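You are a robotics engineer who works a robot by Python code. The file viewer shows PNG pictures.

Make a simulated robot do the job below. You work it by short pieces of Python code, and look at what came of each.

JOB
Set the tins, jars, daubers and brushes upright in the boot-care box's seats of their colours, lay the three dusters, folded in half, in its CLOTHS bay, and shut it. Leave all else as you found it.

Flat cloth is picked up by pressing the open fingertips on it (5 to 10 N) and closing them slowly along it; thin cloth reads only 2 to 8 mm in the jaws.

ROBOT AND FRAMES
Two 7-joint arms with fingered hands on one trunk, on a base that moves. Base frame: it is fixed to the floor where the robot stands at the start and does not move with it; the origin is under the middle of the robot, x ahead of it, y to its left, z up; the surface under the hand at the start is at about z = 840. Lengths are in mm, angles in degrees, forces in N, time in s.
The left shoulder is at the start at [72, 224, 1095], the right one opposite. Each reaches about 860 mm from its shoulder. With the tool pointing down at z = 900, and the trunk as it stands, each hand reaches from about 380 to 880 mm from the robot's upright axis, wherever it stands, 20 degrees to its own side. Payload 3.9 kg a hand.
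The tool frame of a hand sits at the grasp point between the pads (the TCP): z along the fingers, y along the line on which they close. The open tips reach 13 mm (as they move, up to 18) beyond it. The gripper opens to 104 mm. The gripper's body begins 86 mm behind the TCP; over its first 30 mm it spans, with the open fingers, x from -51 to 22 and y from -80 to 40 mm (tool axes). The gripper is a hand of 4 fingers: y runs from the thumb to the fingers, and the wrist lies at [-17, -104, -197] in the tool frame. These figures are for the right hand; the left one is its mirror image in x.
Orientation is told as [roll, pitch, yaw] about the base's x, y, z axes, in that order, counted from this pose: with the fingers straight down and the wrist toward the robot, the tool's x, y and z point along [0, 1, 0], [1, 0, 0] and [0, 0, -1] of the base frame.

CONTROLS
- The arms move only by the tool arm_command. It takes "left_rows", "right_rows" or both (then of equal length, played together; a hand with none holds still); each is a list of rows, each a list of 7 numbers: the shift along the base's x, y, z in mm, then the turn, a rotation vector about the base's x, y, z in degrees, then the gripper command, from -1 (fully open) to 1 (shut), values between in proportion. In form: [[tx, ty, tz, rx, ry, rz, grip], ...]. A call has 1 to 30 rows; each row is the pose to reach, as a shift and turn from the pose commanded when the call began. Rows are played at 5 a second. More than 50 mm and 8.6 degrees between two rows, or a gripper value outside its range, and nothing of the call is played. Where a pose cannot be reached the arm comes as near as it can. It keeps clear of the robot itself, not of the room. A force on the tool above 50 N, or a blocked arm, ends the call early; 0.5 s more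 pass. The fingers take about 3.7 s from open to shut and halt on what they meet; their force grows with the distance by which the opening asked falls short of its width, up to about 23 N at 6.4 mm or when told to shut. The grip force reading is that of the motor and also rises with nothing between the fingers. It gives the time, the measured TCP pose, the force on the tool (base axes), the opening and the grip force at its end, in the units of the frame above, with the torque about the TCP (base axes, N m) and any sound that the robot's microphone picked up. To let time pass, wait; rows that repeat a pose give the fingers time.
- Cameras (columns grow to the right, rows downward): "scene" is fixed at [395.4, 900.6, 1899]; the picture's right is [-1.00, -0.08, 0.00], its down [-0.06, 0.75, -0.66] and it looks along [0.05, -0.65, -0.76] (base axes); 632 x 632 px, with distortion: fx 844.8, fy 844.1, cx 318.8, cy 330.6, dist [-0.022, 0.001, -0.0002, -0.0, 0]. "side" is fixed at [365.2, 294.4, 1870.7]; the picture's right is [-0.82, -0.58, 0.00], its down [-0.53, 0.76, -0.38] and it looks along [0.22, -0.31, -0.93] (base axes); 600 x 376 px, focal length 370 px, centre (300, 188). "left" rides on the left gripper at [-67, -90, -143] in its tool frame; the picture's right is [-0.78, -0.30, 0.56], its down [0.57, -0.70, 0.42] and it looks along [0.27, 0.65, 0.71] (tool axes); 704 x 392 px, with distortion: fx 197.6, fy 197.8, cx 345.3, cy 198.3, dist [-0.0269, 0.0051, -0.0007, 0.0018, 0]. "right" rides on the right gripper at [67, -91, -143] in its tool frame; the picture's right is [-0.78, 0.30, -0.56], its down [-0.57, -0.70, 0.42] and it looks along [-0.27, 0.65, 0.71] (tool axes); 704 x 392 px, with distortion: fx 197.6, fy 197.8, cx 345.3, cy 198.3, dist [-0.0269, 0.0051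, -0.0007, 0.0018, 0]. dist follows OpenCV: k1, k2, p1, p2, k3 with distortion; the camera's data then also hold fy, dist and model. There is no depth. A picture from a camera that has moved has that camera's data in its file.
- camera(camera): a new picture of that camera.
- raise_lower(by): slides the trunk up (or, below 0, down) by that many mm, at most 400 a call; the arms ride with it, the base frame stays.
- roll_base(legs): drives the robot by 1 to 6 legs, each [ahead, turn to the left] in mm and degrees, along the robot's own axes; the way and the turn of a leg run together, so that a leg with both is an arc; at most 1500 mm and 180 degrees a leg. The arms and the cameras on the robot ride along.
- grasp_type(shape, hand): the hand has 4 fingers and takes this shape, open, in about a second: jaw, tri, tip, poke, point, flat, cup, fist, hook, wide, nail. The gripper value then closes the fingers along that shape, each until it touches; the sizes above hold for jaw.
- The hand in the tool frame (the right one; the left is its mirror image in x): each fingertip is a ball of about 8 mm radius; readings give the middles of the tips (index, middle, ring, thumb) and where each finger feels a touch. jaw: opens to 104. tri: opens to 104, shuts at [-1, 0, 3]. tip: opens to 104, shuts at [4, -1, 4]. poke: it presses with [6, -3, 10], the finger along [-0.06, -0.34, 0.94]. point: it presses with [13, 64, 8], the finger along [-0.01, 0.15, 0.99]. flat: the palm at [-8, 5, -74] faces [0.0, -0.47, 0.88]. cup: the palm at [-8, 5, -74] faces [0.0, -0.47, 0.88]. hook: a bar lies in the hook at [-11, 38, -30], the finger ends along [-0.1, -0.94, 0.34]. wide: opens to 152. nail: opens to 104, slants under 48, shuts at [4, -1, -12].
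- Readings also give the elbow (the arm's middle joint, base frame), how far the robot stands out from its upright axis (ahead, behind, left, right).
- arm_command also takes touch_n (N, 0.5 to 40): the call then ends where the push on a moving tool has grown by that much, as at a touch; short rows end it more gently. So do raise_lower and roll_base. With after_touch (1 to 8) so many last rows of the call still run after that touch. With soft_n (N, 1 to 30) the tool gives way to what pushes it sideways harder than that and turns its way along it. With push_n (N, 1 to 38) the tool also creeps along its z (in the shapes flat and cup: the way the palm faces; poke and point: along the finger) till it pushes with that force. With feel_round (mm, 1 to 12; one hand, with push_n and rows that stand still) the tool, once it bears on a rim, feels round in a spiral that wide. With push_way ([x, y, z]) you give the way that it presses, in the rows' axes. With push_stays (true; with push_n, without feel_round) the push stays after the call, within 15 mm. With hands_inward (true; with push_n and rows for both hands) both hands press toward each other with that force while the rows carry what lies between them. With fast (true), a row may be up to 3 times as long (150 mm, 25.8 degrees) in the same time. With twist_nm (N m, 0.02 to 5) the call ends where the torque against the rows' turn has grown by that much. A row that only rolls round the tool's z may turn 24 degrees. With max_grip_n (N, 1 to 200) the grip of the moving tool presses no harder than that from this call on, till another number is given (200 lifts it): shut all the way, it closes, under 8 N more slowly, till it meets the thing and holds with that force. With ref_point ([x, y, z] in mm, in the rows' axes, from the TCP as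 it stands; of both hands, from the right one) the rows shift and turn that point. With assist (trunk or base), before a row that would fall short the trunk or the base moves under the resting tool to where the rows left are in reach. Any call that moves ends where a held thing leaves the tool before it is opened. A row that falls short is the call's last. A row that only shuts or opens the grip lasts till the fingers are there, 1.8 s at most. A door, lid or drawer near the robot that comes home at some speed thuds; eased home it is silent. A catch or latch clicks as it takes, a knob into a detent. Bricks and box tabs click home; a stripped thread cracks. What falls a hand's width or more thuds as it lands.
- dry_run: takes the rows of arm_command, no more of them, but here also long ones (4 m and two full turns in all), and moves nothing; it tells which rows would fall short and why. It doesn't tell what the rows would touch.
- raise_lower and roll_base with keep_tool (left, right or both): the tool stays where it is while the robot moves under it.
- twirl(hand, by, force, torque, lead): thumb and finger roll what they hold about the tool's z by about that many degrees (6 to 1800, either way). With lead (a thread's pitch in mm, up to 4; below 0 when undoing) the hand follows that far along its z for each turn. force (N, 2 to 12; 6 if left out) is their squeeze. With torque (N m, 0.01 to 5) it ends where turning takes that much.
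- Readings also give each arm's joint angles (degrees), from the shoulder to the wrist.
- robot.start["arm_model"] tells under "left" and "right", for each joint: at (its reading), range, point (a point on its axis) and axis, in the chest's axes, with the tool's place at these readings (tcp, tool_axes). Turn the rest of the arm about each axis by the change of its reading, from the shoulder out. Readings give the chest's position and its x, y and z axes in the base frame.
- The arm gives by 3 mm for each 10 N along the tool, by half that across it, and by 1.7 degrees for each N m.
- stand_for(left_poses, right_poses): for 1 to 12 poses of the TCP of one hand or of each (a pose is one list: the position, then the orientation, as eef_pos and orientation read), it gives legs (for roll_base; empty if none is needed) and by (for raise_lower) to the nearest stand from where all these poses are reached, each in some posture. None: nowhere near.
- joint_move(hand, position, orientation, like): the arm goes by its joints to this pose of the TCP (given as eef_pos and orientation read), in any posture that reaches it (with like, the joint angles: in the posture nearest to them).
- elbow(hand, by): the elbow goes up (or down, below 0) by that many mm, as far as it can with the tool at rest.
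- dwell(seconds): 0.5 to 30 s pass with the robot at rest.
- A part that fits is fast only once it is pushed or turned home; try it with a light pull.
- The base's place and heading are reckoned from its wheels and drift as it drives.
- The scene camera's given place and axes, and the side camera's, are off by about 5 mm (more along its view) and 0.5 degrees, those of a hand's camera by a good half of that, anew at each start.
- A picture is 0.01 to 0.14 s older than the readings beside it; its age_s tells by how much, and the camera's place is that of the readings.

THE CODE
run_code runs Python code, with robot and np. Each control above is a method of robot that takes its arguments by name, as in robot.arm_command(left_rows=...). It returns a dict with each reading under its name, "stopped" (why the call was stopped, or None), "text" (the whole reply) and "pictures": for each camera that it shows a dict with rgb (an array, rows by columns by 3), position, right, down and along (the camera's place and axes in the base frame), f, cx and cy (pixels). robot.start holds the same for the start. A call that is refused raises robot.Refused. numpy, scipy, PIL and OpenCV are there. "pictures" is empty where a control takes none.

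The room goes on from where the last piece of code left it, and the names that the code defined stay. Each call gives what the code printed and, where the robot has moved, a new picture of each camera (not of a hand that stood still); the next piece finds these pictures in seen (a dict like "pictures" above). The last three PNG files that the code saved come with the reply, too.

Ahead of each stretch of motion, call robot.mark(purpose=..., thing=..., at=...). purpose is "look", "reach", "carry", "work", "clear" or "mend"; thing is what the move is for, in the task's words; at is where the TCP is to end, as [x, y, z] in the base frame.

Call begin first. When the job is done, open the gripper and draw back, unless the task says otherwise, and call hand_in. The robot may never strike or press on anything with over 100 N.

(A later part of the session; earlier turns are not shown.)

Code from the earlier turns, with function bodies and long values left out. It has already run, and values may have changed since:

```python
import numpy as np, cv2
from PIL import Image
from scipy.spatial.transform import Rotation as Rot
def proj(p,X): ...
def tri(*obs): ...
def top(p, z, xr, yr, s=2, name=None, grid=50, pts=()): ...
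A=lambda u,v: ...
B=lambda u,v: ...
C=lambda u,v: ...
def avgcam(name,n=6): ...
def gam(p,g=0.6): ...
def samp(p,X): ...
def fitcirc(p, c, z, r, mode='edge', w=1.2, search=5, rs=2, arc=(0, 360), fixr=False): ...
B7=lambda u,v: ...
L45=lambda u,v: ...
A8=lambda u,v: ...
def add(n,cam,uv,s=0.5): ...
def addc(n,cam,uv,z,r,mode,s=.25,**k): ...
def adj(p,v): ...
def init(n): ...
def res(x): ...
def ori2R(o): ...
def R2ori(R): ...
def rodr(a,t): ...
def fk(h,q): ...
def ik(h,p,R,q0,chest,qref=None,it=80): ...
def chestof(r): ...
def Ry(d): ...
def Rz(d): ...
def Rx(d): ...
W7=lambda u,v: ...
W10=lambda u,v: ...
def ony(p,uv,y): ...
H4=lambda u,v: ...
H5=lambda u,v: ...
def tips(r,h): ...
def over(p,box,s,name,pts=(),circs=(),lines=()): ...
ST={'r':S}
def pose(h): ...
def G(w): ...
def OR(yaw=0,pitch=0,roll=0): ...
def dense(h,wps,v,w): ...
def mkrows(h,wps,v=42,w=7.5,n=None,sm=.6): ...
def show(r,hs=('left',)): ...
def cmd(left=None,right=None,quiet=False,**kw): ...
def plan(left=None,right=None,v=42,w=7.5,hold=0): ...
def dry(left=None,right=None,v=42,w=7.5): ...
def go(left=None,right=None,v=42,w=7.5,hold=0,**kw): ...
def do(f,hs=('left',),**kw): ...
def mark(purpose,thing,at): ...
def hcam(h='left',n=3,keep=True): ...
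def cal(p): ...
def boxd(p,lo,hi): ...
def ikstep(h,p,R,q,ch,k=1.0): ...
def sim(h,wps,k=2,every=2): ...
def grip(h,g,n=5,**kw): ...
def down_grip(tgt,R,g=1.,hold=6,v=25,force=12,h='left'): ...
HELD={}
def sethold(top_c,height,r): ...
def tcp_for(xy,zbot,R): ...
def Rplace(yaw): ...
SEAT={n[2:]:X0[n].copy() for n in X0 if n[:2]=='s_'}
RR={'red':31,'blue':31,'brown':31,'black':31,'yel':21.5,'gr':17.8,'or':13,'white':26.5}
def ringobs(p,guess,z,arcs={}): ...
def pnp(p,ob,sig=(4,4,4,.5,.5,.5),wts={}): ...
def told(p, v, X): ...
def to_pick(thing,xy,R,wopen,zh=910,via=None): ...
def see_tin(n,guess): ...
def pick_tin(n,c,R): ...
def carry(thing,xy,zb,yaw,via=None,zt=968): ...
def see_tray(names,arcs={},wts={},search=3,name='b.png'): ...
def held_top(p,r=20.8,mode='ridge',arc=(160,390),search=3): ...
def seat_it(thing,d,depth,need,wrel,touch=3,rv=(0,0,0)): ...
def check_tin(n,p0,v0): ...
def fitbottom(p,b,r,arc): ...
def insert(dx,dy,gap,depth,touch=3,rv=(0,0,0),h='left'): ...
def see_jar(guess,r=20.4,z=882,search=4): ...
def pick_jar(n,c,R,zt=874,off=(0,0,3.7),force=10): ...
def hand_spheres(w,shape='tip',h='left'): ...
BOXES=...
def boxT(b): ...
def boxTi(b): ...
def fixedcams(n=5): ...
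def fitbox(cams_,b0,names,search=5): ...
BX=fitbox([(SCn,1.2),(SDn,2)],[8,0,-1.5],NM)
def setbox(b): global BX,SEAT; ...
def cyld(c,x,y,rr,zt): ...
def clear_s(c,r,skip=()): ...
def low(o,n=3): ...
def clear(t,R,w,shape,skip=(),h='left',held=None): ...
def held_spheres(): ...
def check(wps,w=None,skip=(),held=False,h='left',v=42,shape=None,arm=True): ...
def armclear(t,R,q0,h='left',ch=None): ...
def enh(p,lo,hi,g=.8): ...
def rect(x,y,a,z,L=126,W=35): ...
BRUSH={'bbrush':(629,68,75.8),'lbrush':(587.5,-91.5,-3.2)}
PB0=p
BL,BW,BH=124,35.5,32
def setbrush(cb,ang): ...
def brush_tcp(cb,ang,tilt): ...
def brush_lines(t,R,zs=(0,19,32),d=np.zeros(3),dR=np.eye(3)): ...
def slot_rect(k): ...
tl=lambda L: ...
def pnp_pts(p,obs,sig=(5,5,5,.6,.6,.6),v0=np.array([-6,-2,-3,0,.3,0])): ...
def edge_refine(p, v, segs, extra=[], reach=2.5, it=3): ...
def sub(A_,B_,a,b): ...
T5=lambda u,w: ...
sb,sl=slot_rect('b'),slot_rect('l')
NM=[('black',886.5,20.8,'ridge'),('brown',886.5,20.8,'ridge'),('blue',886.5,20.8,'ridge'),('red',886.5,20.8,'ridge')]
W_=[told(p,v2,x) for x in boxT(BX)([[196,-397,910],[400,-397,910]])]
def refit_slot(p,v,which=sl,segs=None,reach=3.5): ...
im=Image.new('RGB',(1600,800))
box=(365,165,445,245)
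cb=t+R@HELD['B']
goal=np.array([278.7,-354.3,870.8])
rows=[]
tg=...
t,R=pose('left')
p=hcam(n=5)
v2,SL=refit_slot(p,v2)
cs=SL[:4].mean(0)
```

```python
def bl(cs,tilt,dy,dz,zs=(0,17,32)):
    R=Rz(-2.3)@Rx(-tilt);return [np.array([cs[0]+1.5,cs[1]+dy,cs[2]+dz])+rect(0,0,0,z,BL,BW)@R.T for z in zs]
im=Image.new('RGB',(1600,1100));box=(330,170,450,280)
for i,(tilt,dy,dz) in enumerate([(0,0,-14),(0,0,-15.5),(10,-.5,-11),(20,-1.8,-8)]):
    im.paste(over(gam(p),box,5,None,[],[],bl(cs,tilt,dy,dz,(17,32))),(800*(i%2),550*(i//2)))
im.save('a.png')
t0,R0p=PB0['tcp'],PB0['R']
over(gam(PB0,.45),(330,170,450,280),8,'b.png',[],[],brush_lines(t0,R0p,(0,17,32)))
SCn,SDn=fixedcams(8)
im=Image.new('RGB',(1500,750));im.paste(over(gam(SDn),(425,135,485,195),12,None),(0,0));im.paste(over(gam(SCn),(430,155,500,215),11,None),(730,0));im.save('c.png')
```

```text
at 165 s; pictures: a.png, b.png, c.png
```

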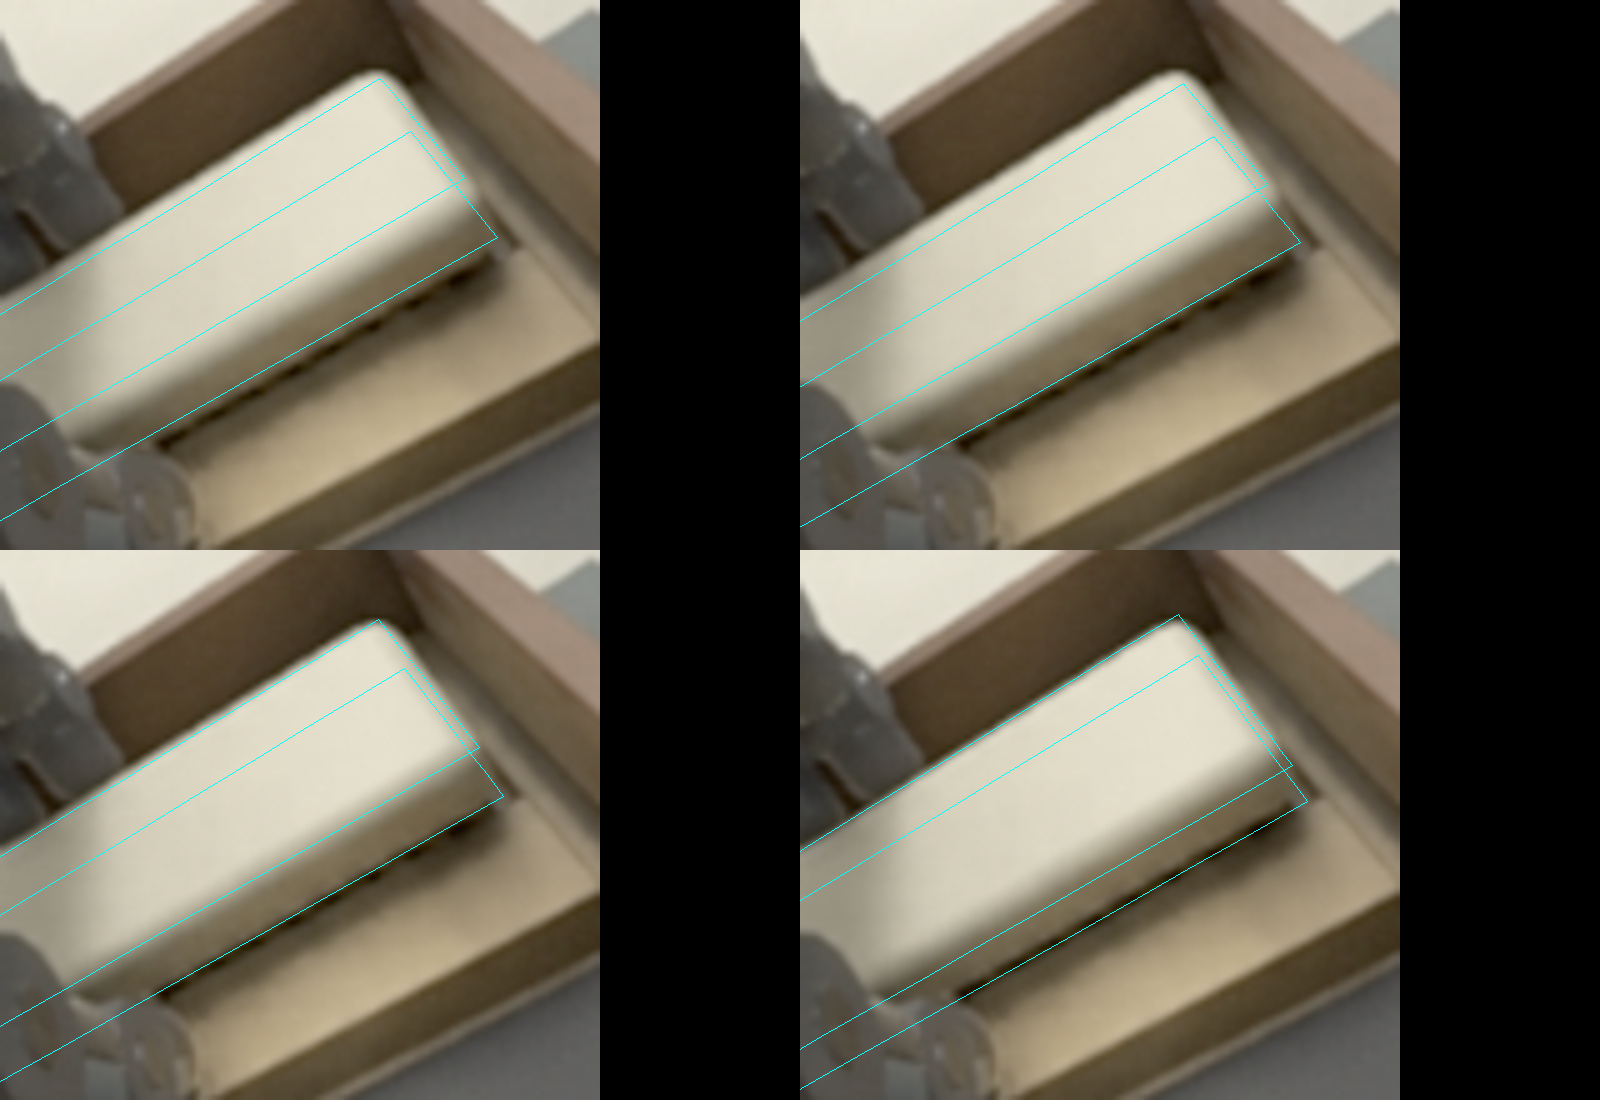

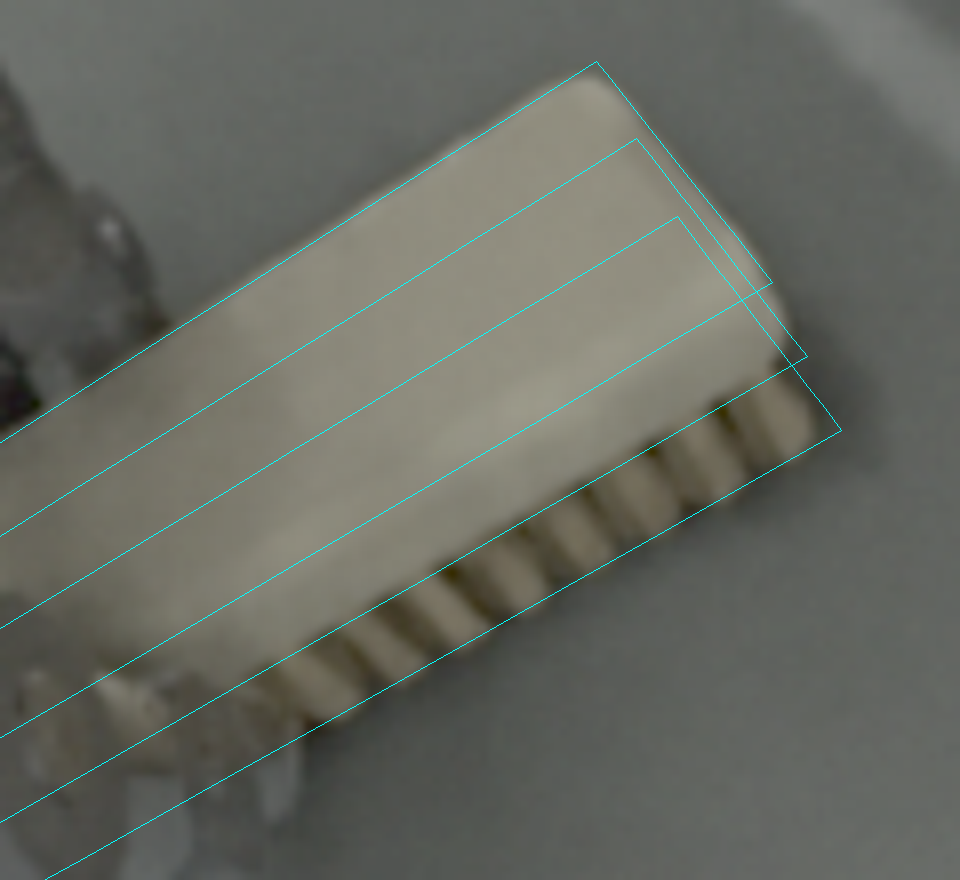

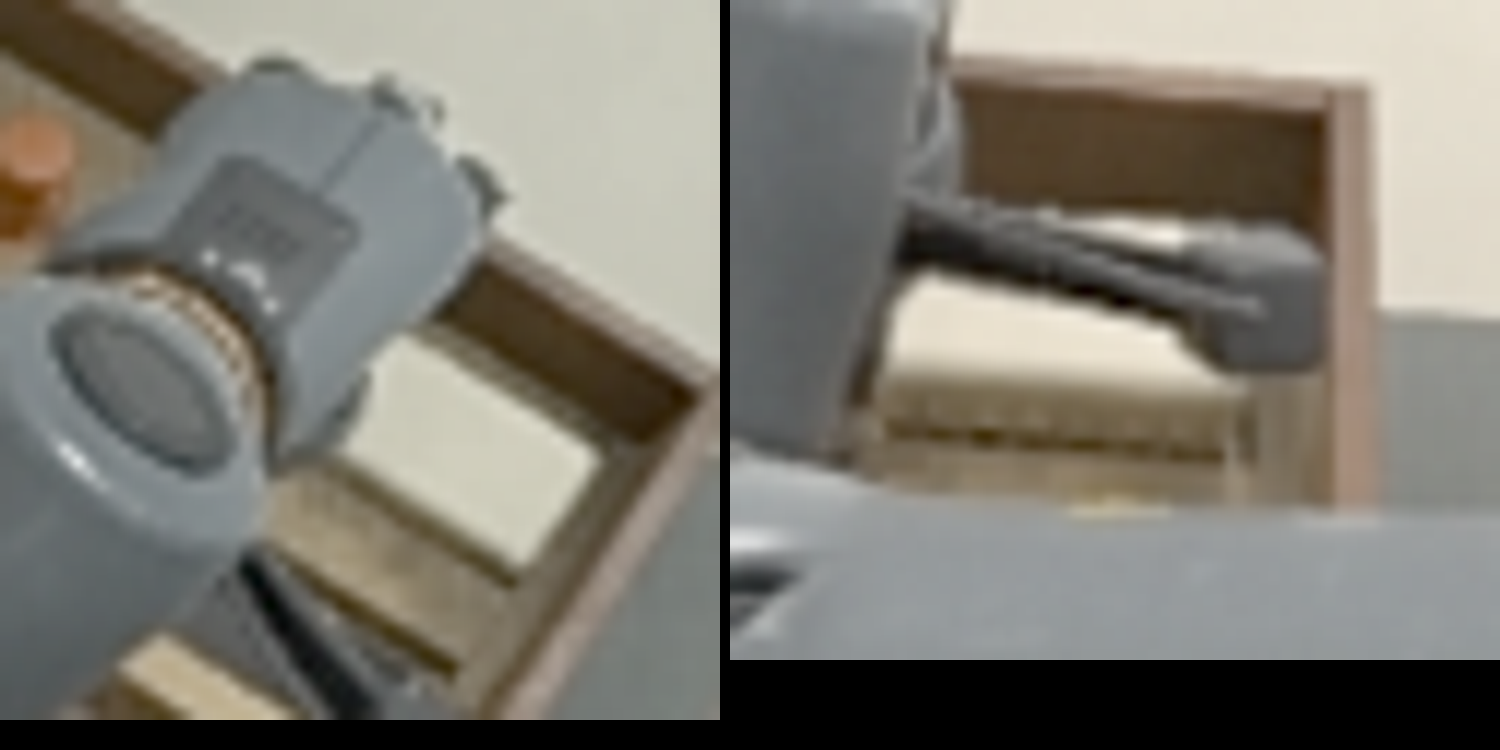

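```python
t0,Rn=pose('left')
mark('clear','light brush',t0+[0,8,42])
go([(t0+[0,4,18],None,None,12),(t0+[0,-8,42],OR(-90,-3,-4.5),None,15)])
p=hcam(n=8);v2,SL=refit_slot(p,v2,reach=4);cs=SL[:4].mean(0)
im=Image.new('RGB',(1600,1200));uv=proj(p,cs+[-25,0,10]).round().astype(int);box=(uv[0]-55,uv[1]-45,uv[0]+55,uv[1]+40)
for i,(tilt,dy,dz) in enumerate([(0,0,-14),(0,0,-100),(10,-.5,-11),(20,-1.8,-8)]):
    im.paste(over(gam(p,.9),box,7,None,[],[],bl(cs-[1,0,0],tilt,dy,dz,(17,32)) if dz>-50 else []),(800*(i%2),600*(i//2)))
im.save('a.png')
```

```text
left t 167.2 pos [289.4, -353.1, 941.6] ori [-4.4, -2.8, -89.7] F [-0.1, 0.5, -0.1] T [-0.07, -0.02, 0.01] w 40.1 gf 0.1 elb [349.0, 94.9, 1237.9]
v [-7.22, -2.46, -3.79, -0.11, 0.18, -0.46] res mm [ 0.1 -0.  -0.2 -0.1  0.1 -0.  -0.1  0.2]
[[ 214.8 -330.8  877.2]
 [ 342.2 -335.4  877.6]
 [ 340.9 -373.9  877.5]
 [ 213.5 -369.3  877.1]] centre [ 277.9 -352.4  877.3] angle -2.0446154053470367
at 167 s; pictures: scene, left, side, b.png, a.png
```

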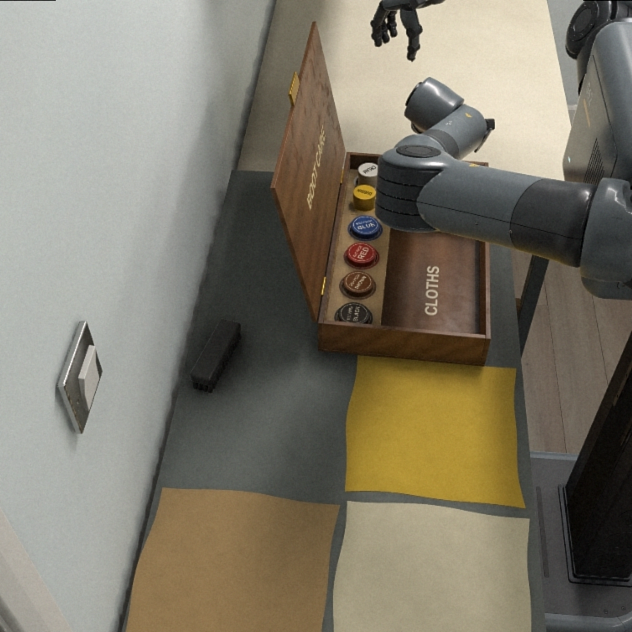

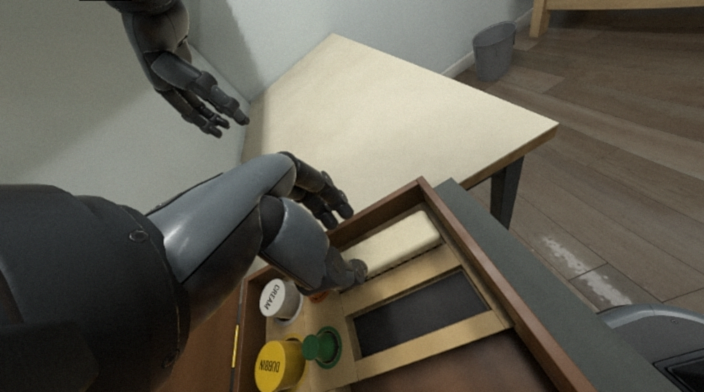

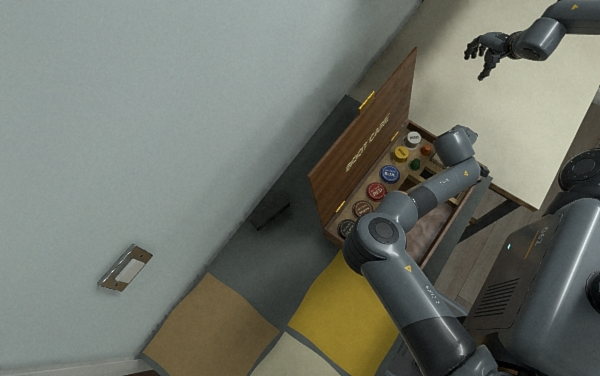

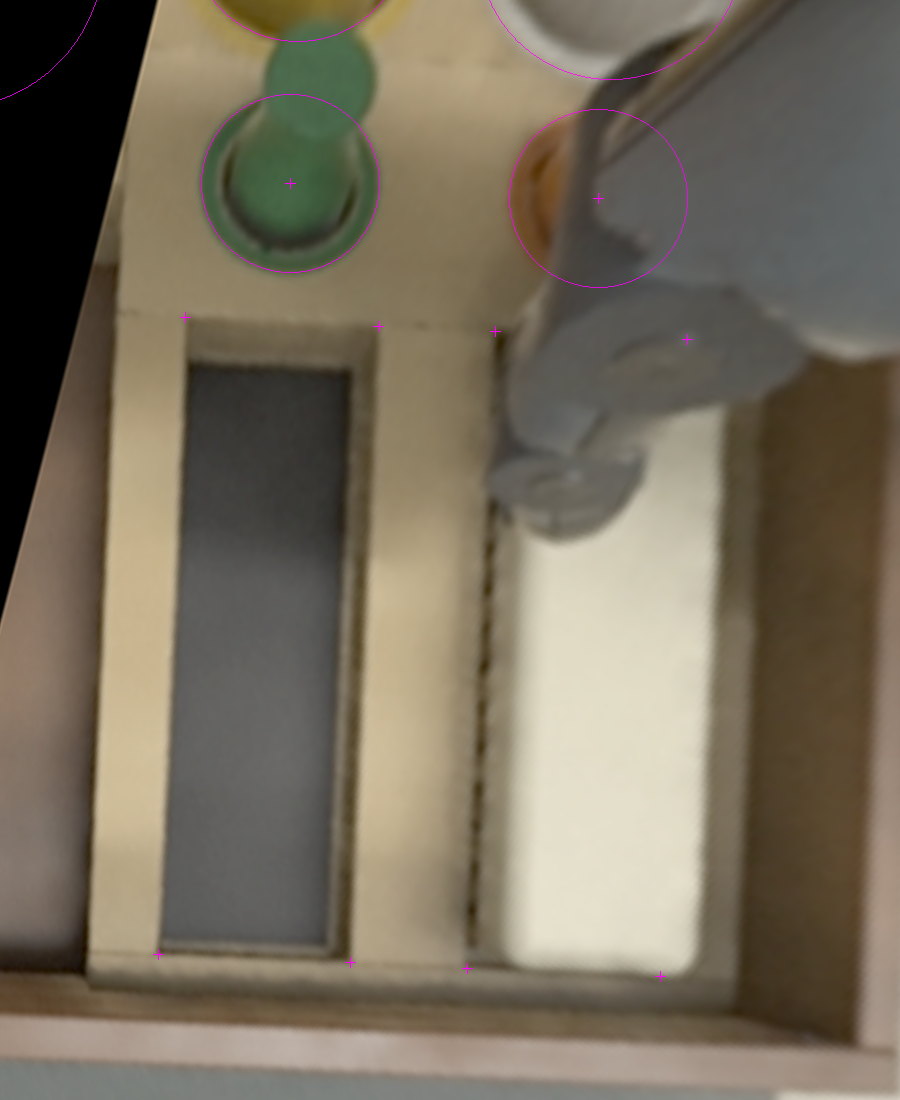

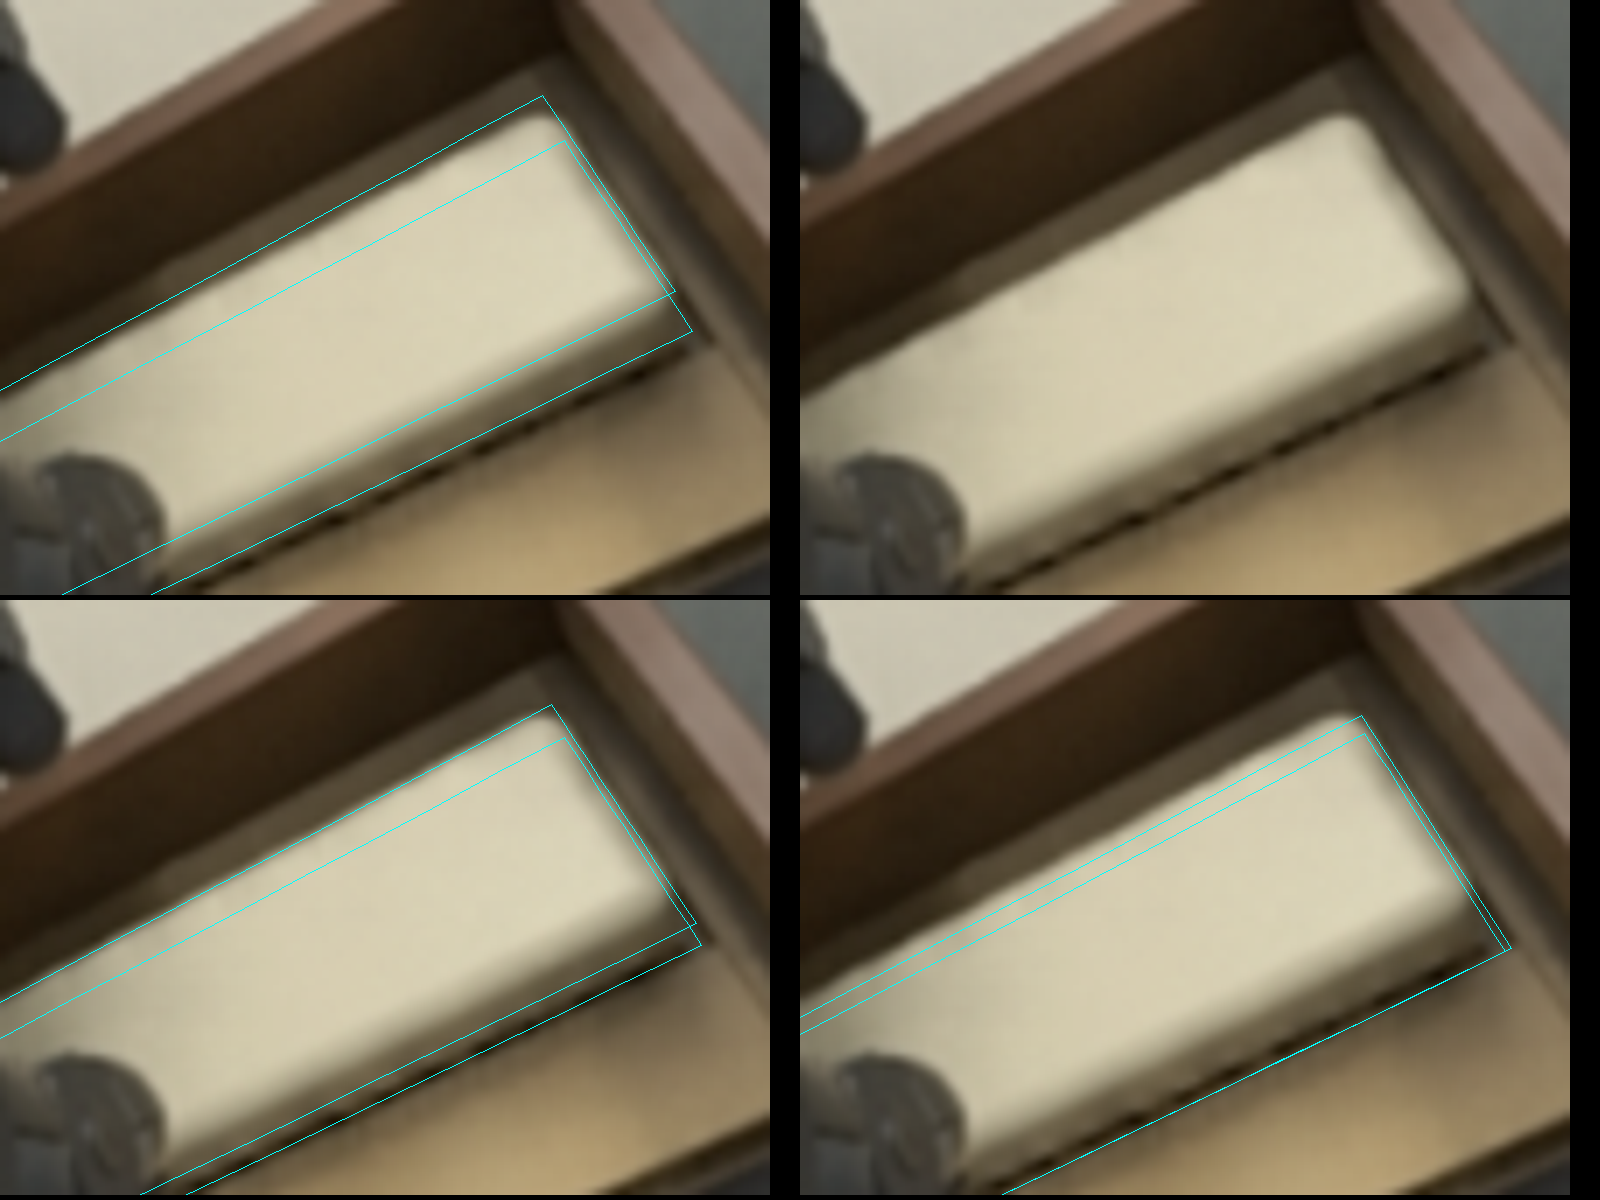

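```python
SCn,SDn=fixedcams(5)
b1=fitbox([(SCn,1.2)],[9,8,-2.25],NM);setbox(b1);sb,sl=slot_rect('b'),slot_rect('l')
BOXES['lb']=([204,-381,859],[330,-345,891.6]);BOXES['right']=([188,-403,840],[453,-395,910])
OFF=np.array([5.5,2.5,1.]);ub=Rz(75.8)[:,0]
for ds in(0,10,18):
  for pit,rol in((-6,-6),(-6,-12),(-10,-8),(-10,-14)):
    R=OR(-14.2,pit,rol);mid=np.array([629,68,872-8])+ub*ds+OFF;t=mid-R@[0,-1,3.5]
    print(ds,pit,rol,clear(t,R,48,'tri',['bbrush']),clear(t+[0,0,25],R,48,'tri',['bbrush'])['lid'] if 'lid' in clear(t+[0,0,25],R,48,'tri',['bbrush']) else '',armclear(t,R,[40,45,-30,100,50,-60,20]))
```

```text
black [416.9 -11.9  20.9] 8.1
brown [413.6 -84.4  20.8] 9.3
blue [ 408.6 -225.2   21. ] 9.1
red [ 412.4 -154.9   20.9] 8.7
box [8.9, 8.15, -2.15] [-0.1 -0.1  0.5  1.   0.3 -1.1 -0.8  0.1]
0 -6 -6 {'lid': -14.8, 'wall': 9.8, 'table': 12.8} -14.8 ({'lid': 59.5}, array([ 29.,  31., -47.,  91.,  19., -51.,  44.]), np.float64(0.0))
0 -6 -12 {'lid': 2.3, 'wall': 8.7, 'table': 12.7} 2.3 ({'lid': 79.6}, array([ 28.,  32., -45.,  91.,  26., -47.,  41.]), np.float64(0.0))
0 -10 -8 {'lid': -7.0, 'table': 10.6, 'wall': 12.6} -6.1 ({'lid': 68.8}, array([ 26.,  30., -45.,  92.,  16., -46.,  43.]), np.float64(0.0))
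0 -10 -14 {'lid': 10.4, 'table': 10.6, 'wall': 11.2} 10.6 ({'lid': 88.4}, array([ 25.,  31., -43.,  92.,  23., -43.,  40.]), np.float64(0.0))
10 -6 -6 {'lid': -5.1, 'wall': 7.4, 'table': 12.8} -5.1 ({'lid': 69.3}, array([ 29.,  32., -46.,  91.,  20., -51.,  43.]), np.float64(0.0))
10 -6 -12 {'wall': 6.2, 'lid': 12.2, 'table': 12.7} 12.1 ({'lid': 89.5}, array([ 28.,  32., -44.,  91.,  27., -47.,  40.]), np.float64(0.0))
10 -10 -8 {'lid': 2.8, 'wall': 10.1, 'table': 10.6} 3.0 ({'lid': 78.6}, array([ 26.,  31., -44.,  92.,  17., -46.,  42.]), np.float64(0.0))
10 -10 -14 {'wall': 8.8, 'table': 10.6, 'lid': 20.2} 20.2 ({'lid': 98.2}, array([ 25.,  32., -42.,  92.,  25., -42.,  39.]), np.float64(0.0))
18 -6 -6 {'lid': 2.8, 'wall': 5.4, 'table': 12.8} 2.8 ({'lid': 77.2}, array([ 29.,  32., -45.,  91.,  21., -50.,  42.]), np.float64(0.0))
18 -6 -12 {'wall': 4.2, 'table': 12.7, 'lid': 20.1} 19.9 ({'lid': 97.4}, array([ 28.,  33., -43.,  91.,  28., -47.,  39.]), np.float64(0.0))
18 -10 -8 {'wall': 8.1, 'lid': 10.6, 'table': 10.6} 10.7 ({'lid': 86.4}, array([ 25.,  32., -43.,  92.,  18., -45.,  41.]), np.float64(0.0))
18 -10 -14 {'wall': 6.8, 'table': 10.6, 'lid': 28.0} 28.0 ({'lid': 106.0}, array([ 25.,  33., -41.,  92.,  26., -42.,  38.]), np.float64(0.0))
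at 167 s; pictures: none, as the robot has not moved
```

```python
RT=OR(-14.2,-7,-12.5);t0,Rn=pose('left');hv=np.array([629,68,900])+ub*12+[2,3,0]
wl=[(t0+[15,40,22],None),([345,-130,975],OR(-75,-5,-6)),([365,90,975],OR(-55,-6,-9),G(48)),([470,165,962],OR(-38,-7,-11)),([600,125,930],OR(-18,-7,-12.5)),(hv,RT,None,25)]
ok,m=check(wl)
if ok and m>3:
    mark('reach','black brush',hv);go(wl);print(ST['r']['left_fingertips'])
    p=hcam(n=8)
    over(enh(p,5,120),(300,150,450,320),6,'a.png',p['tips'],[],[rect(629,68,75.8,z,BL,BW)+OFF for z in(872,857,840)])
    top(enh(p,5,120),873,(580,700),(-10,150),6,'b.png',grid=10)
    SCn,SDn=fixedcams(5);over(gam(SCn),(345,150,500,250),8,'c.png')
```

```text
22 rows; hand {'wall': (10.6, 21), 'lid': (15.9, 21), 'bbrush': (18.2, 21), 'right': (20.5, 0)} arm {'lid': (93.1, 21), 'wall': (132.8, 21)} 
left t 172.0 pos [634.6, 81.6, 900.3] ori [-12.3, -7.0, -14.3] F [-0.2, 0.1, 0.5] T [0.01, -0.01, 0.0] w 47.2 gf 0.1 elb [309.1, 402.2, 1221.0]
[[-9.6, 32.1, 4.1], [10.5, 30.9, 4.1], [30.7, -6.3, -53.6], [-0.2, -31.8, 2.7]]
at 172 s; pictures: scene, left, side, a.png, b.png, c.png
```

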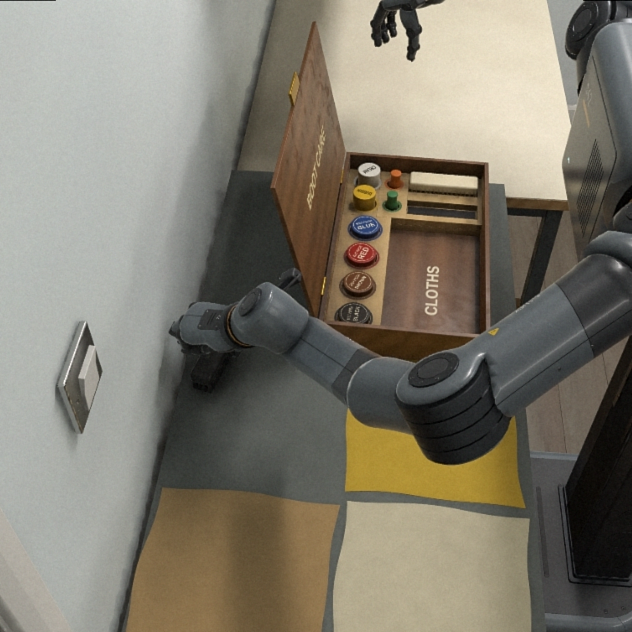

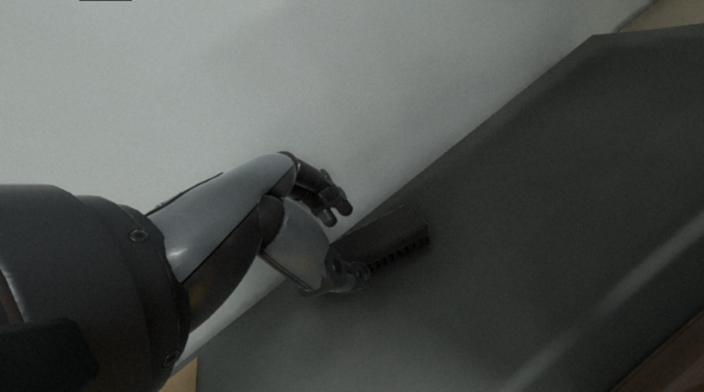

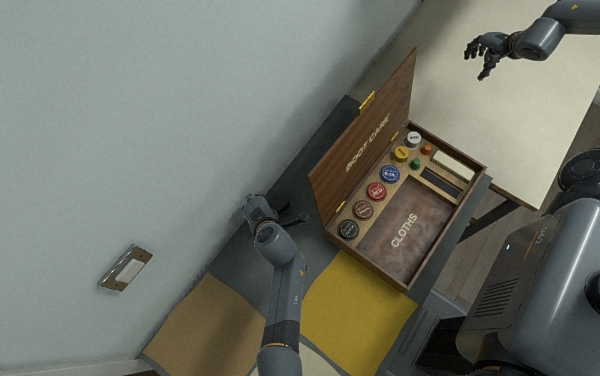

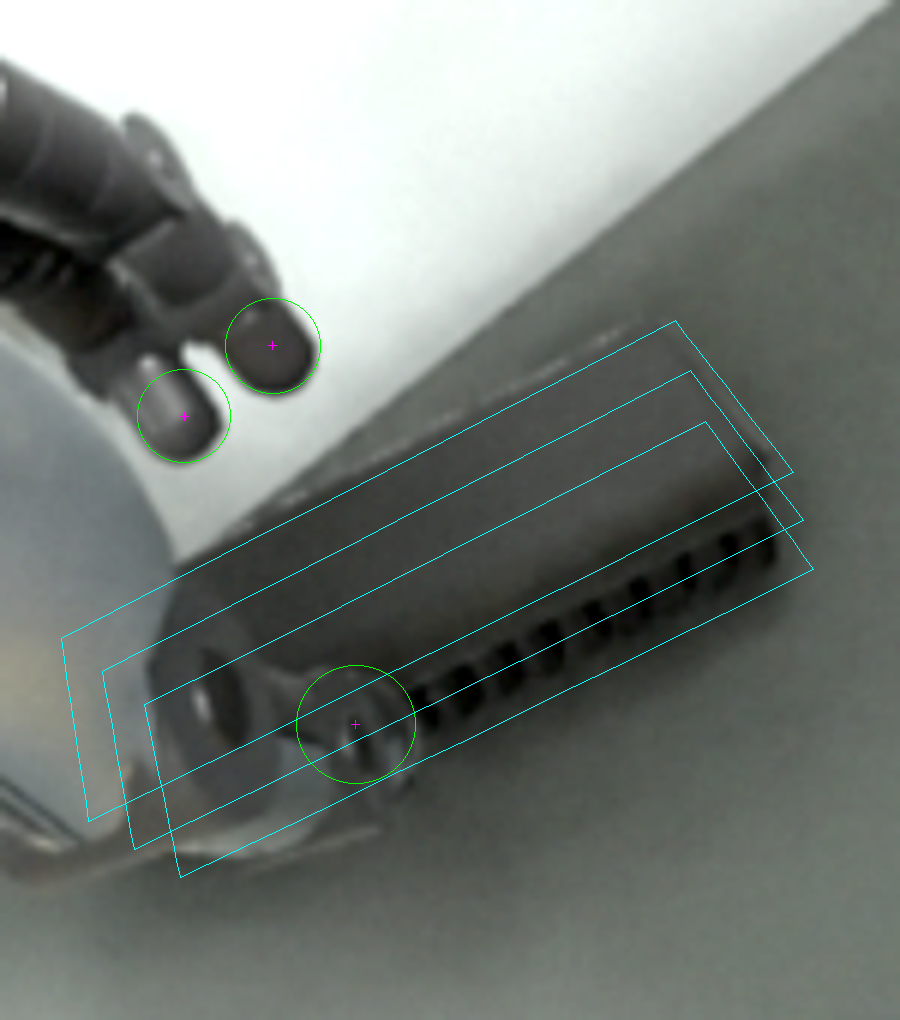

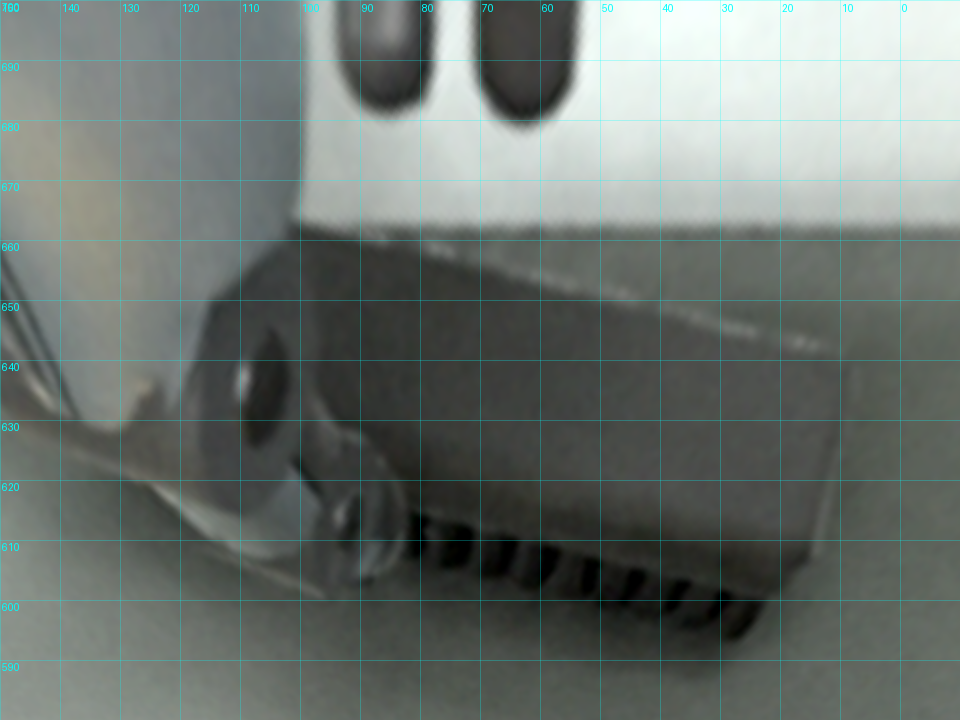

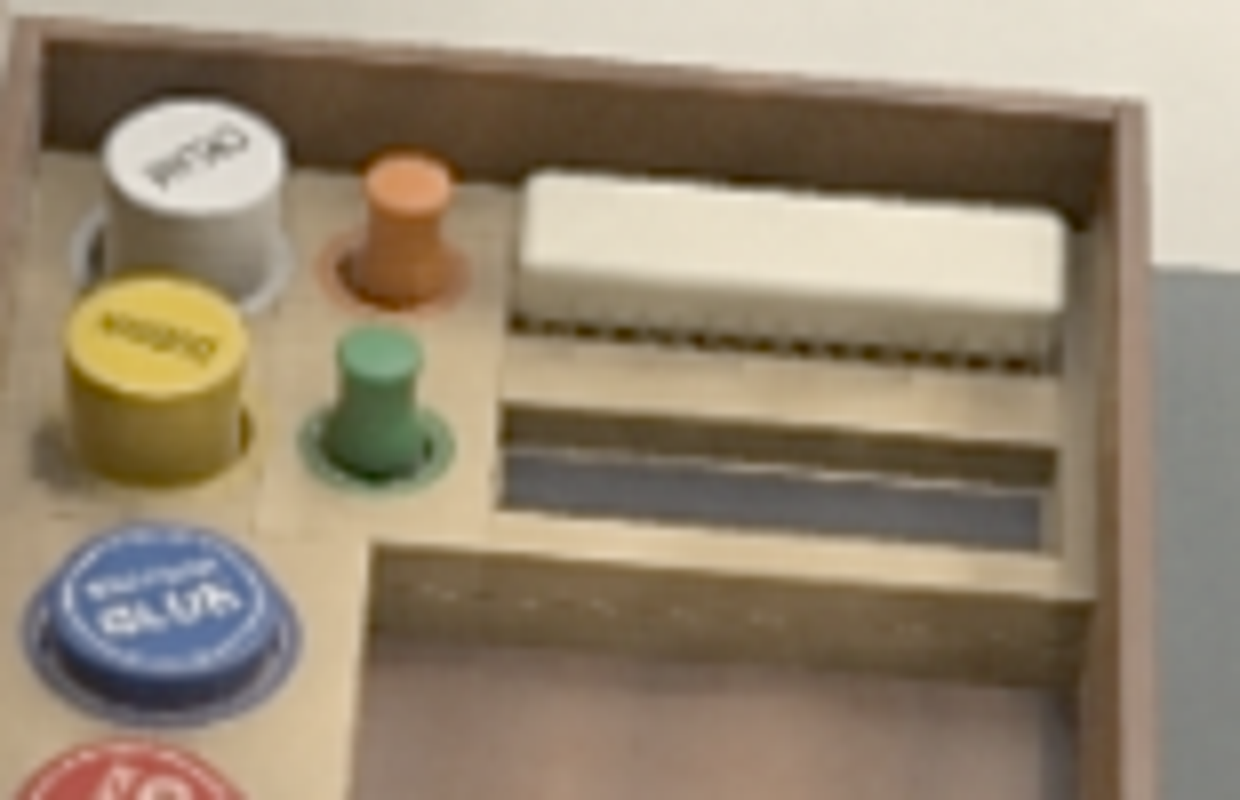

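```python
OFF=np.array([8.3,2,2.3])
RT=OR(-13.5,-7,-12.5);mid=np.array([639.7,81.2,865.2]);tg=mid-RT@[0,-.6,3.6]
wl=[(tg+[0,0,20],RT),(tg,RT)]
ok,m=check(wl,skip=['bbrush'],v=12)
mark('reach','black brush',tg)
rows=mkrows('left',wl,v=12);last=rows[-1].copy();last[6]=1
r=cmd(left=np.vstack([rows,rows[-1:],[last]*3]),max_grip_n=14);print(r['left_fingertips'])
p=hcam(n=10);PB0=p
top(enh(p,5,120),874.5,(580,700),(-10,150),6,'b.png',grid=10)
over(enh(p,5,120),(310,150,460,290),7,'a.png',p['tips'],[],[rect(637.6,71.5,76.5,z,BL,BW) for z in(874.5,859.5,842.5)])
```

```text
5 rows; hand {'wall': (7.4, 3), 'table': (11.2, 4), 'lid': (14.2, 2), 'back': (96.8, 4)} arm {'lid': (91.7, 1), 'wall': (130.6, 3)} 
left t 175.0 pos [639.7, 81.8, 868.5] ori [-12.7, -7.3, -13.7] F [0.3, 0.3, 0.2] T [-0.04, 0.03, -0.04] w 31.2 gf 13.9 elb [309.2, 391.9, 1197.0]
    left_mean force: [0.0, 0.13, 0.23]
    left_touch: [[-8.8, 17.4, 3.2], [11.1, 17.2, 3.1], -, [1.4, -19.4, 3.0]]
    right_mean force: [-0.12, -0.21, 0.67]
[[-9.7, 23.5, 3.0], [11.2, 23.0, 3.9], [30.1, -6.7, -62.3], [-0.4, -25.3, 2.8]]
at 175 s; pictures: scene, left, side, b.png, a.png
```

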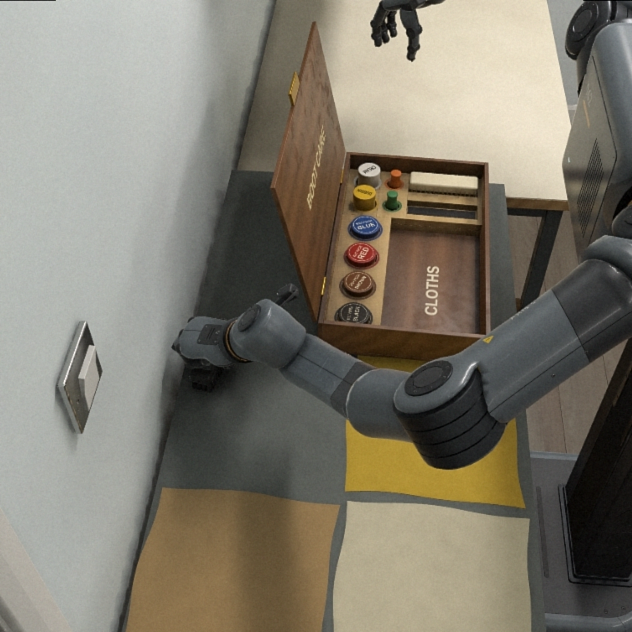

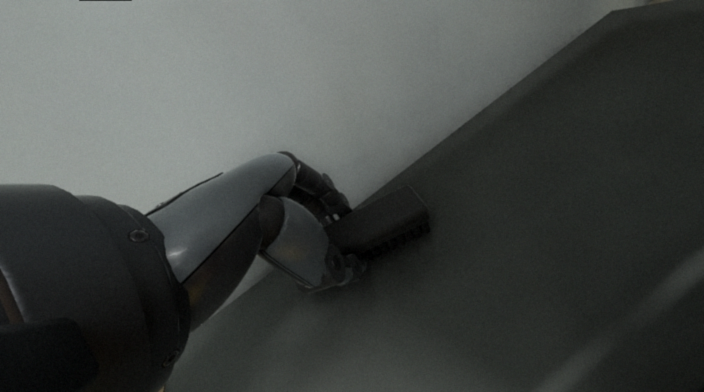

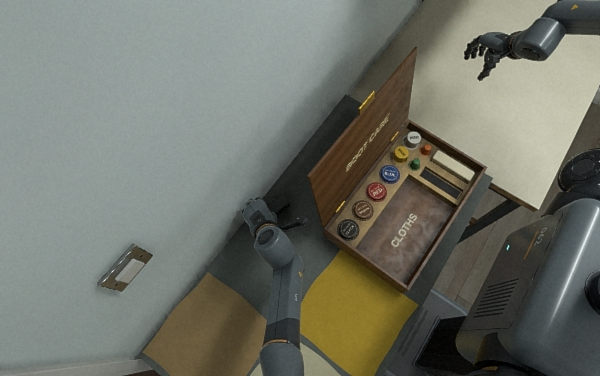

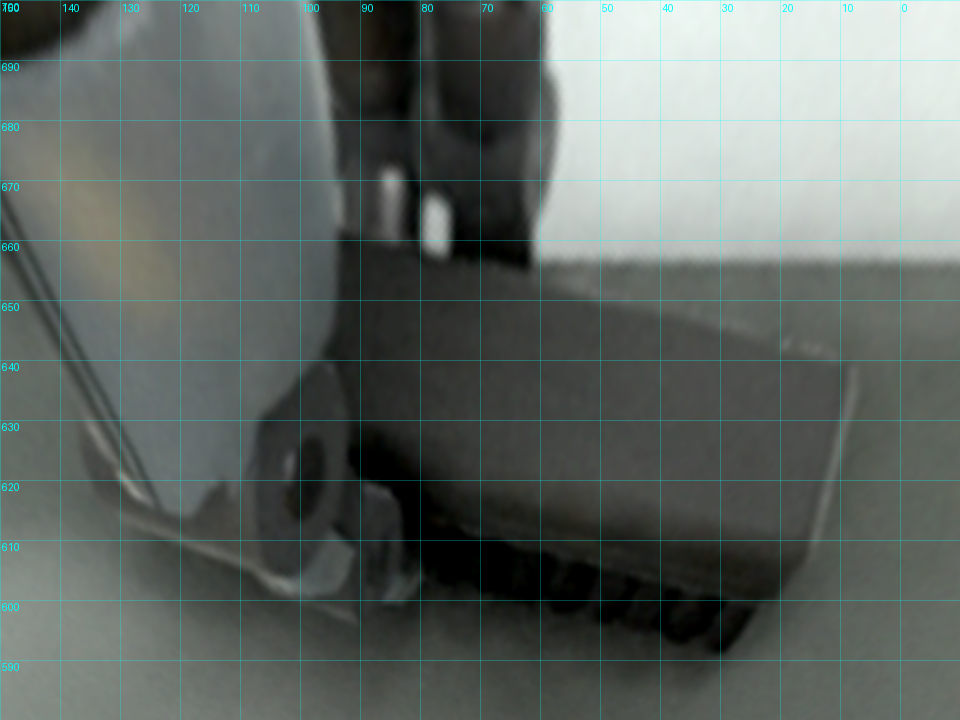

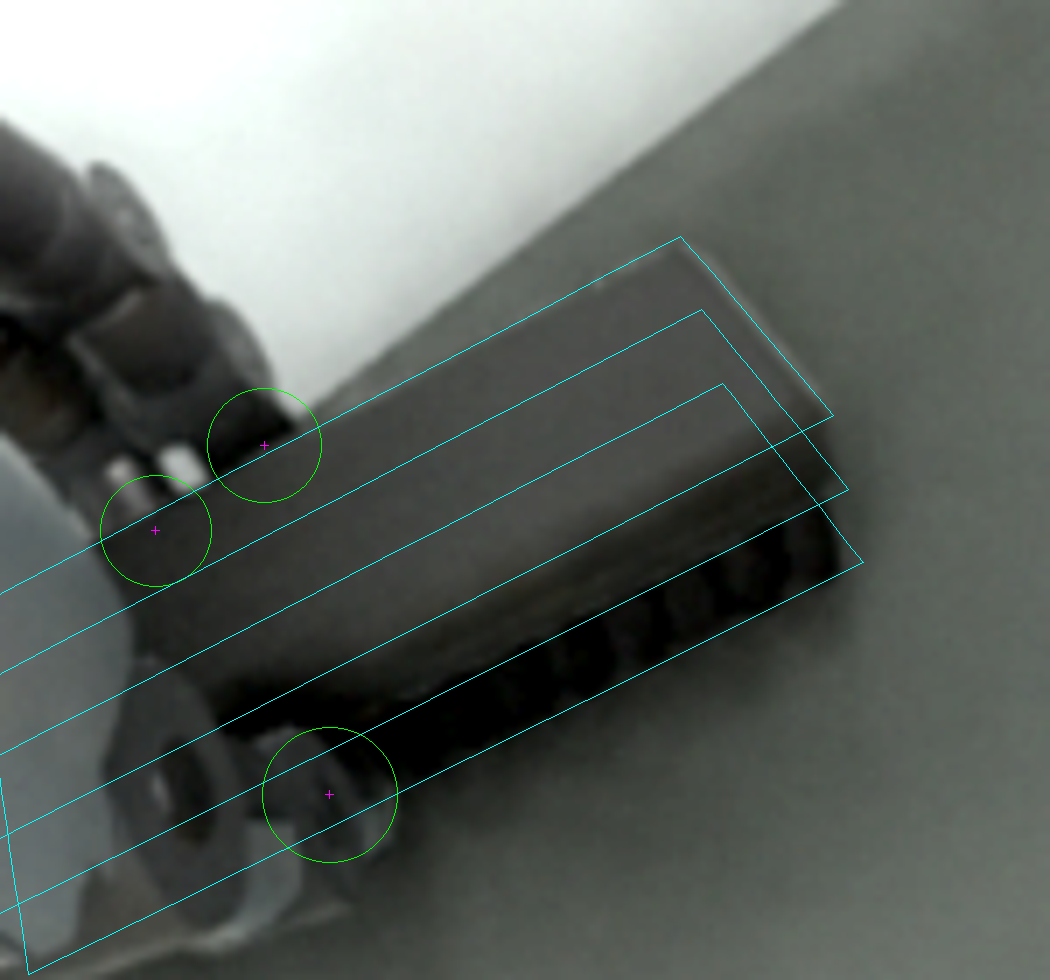

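```python
setbrush([636.9,71.5,842.5],76.5);del BRUSH['bbrush']
OFF=np.array([8.3,2,3]);t0,Rn=pose('left')
sc_=sb[:4].mean(0)+OFF
tg,Rp=brush_tcp(sc_+[0,0,13],BX[2],2)
tin,_=brush_tcp(sc_+[0,0,-8],BX[2],2)
print('final',R2ori(Rp),clear(tin,Rp,30,'tri'),clear(tin,Rp,40,'tri'))
Ra=lambda a:brush_tcp(sc_,a,0)[1]
wl=[(t0+[-5,8,30],None,None,20),([590,140,935],Ra(68)),([470,175,968],Ra(48)),([350,110,978],Ra(28)),([305,-100,972],Ra(8)),([295,-250,955],Rp),(tg+[2,6,25],Rp),(tg,Rp,None,20)]
ok,m=check(wl,w=30,held=True,skip=['table'])
if ok and m>4:
    mark('carry','black brush',tg);go(wl)
    p=hcam(n=6);t,R=pose('left');v=np.array([-7.5,-2.3,-3.5,-.05,.15,-.35])
    over(gam(p),(290,130,500,330),5,'a.png',[],[(told(p,v,SEAT[n]),RR[n]) for n in('gr','blue')],brush_lines(t,R,(0,32))+[tl(sl),tl(sb)])
    top(gam(adj(p,v)),873.6,(180,450),(-420,-170),4,'b.png',grid=0,pts=list(sl[:4,:2])+list(sb[:4,:2])+[(*SEAT[n][:2],RR[n]) for n in RR])
```

```text
final [-12.7  -9.3 -92.4] {'tray2': 2.9, 'lb': 9.5, 'gd': 25.8} {'tray2': 2.1, 'lb': 5.4, 'gd': 25.8}
23 rows; hand {'front': (9.2, 22), 'tray2': (12.4, 22), 'wall': (13.3, 0), 'lid': (15.7, 0)} arm {'lid': (93.9, 0), 'wall': (132.1, 0)} 
left t 180.0 pos [291.0, -288.7, 915.4] ori [-12.8, -9.2, -92.1] F [0.0, 0.1, -0.5] T [0.01, -0.01, -0.01] w 31.0 gf 14.4 elb [368.9, 135.1, 1275.8]
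    left_touch: [[-9.1, 17.1, 3.3], [11.2, 16.4, 3.0], -, [0.6, -19.6, 3.5]]
at 180 s; pictures: scene, left, side, a.png, b.png
```

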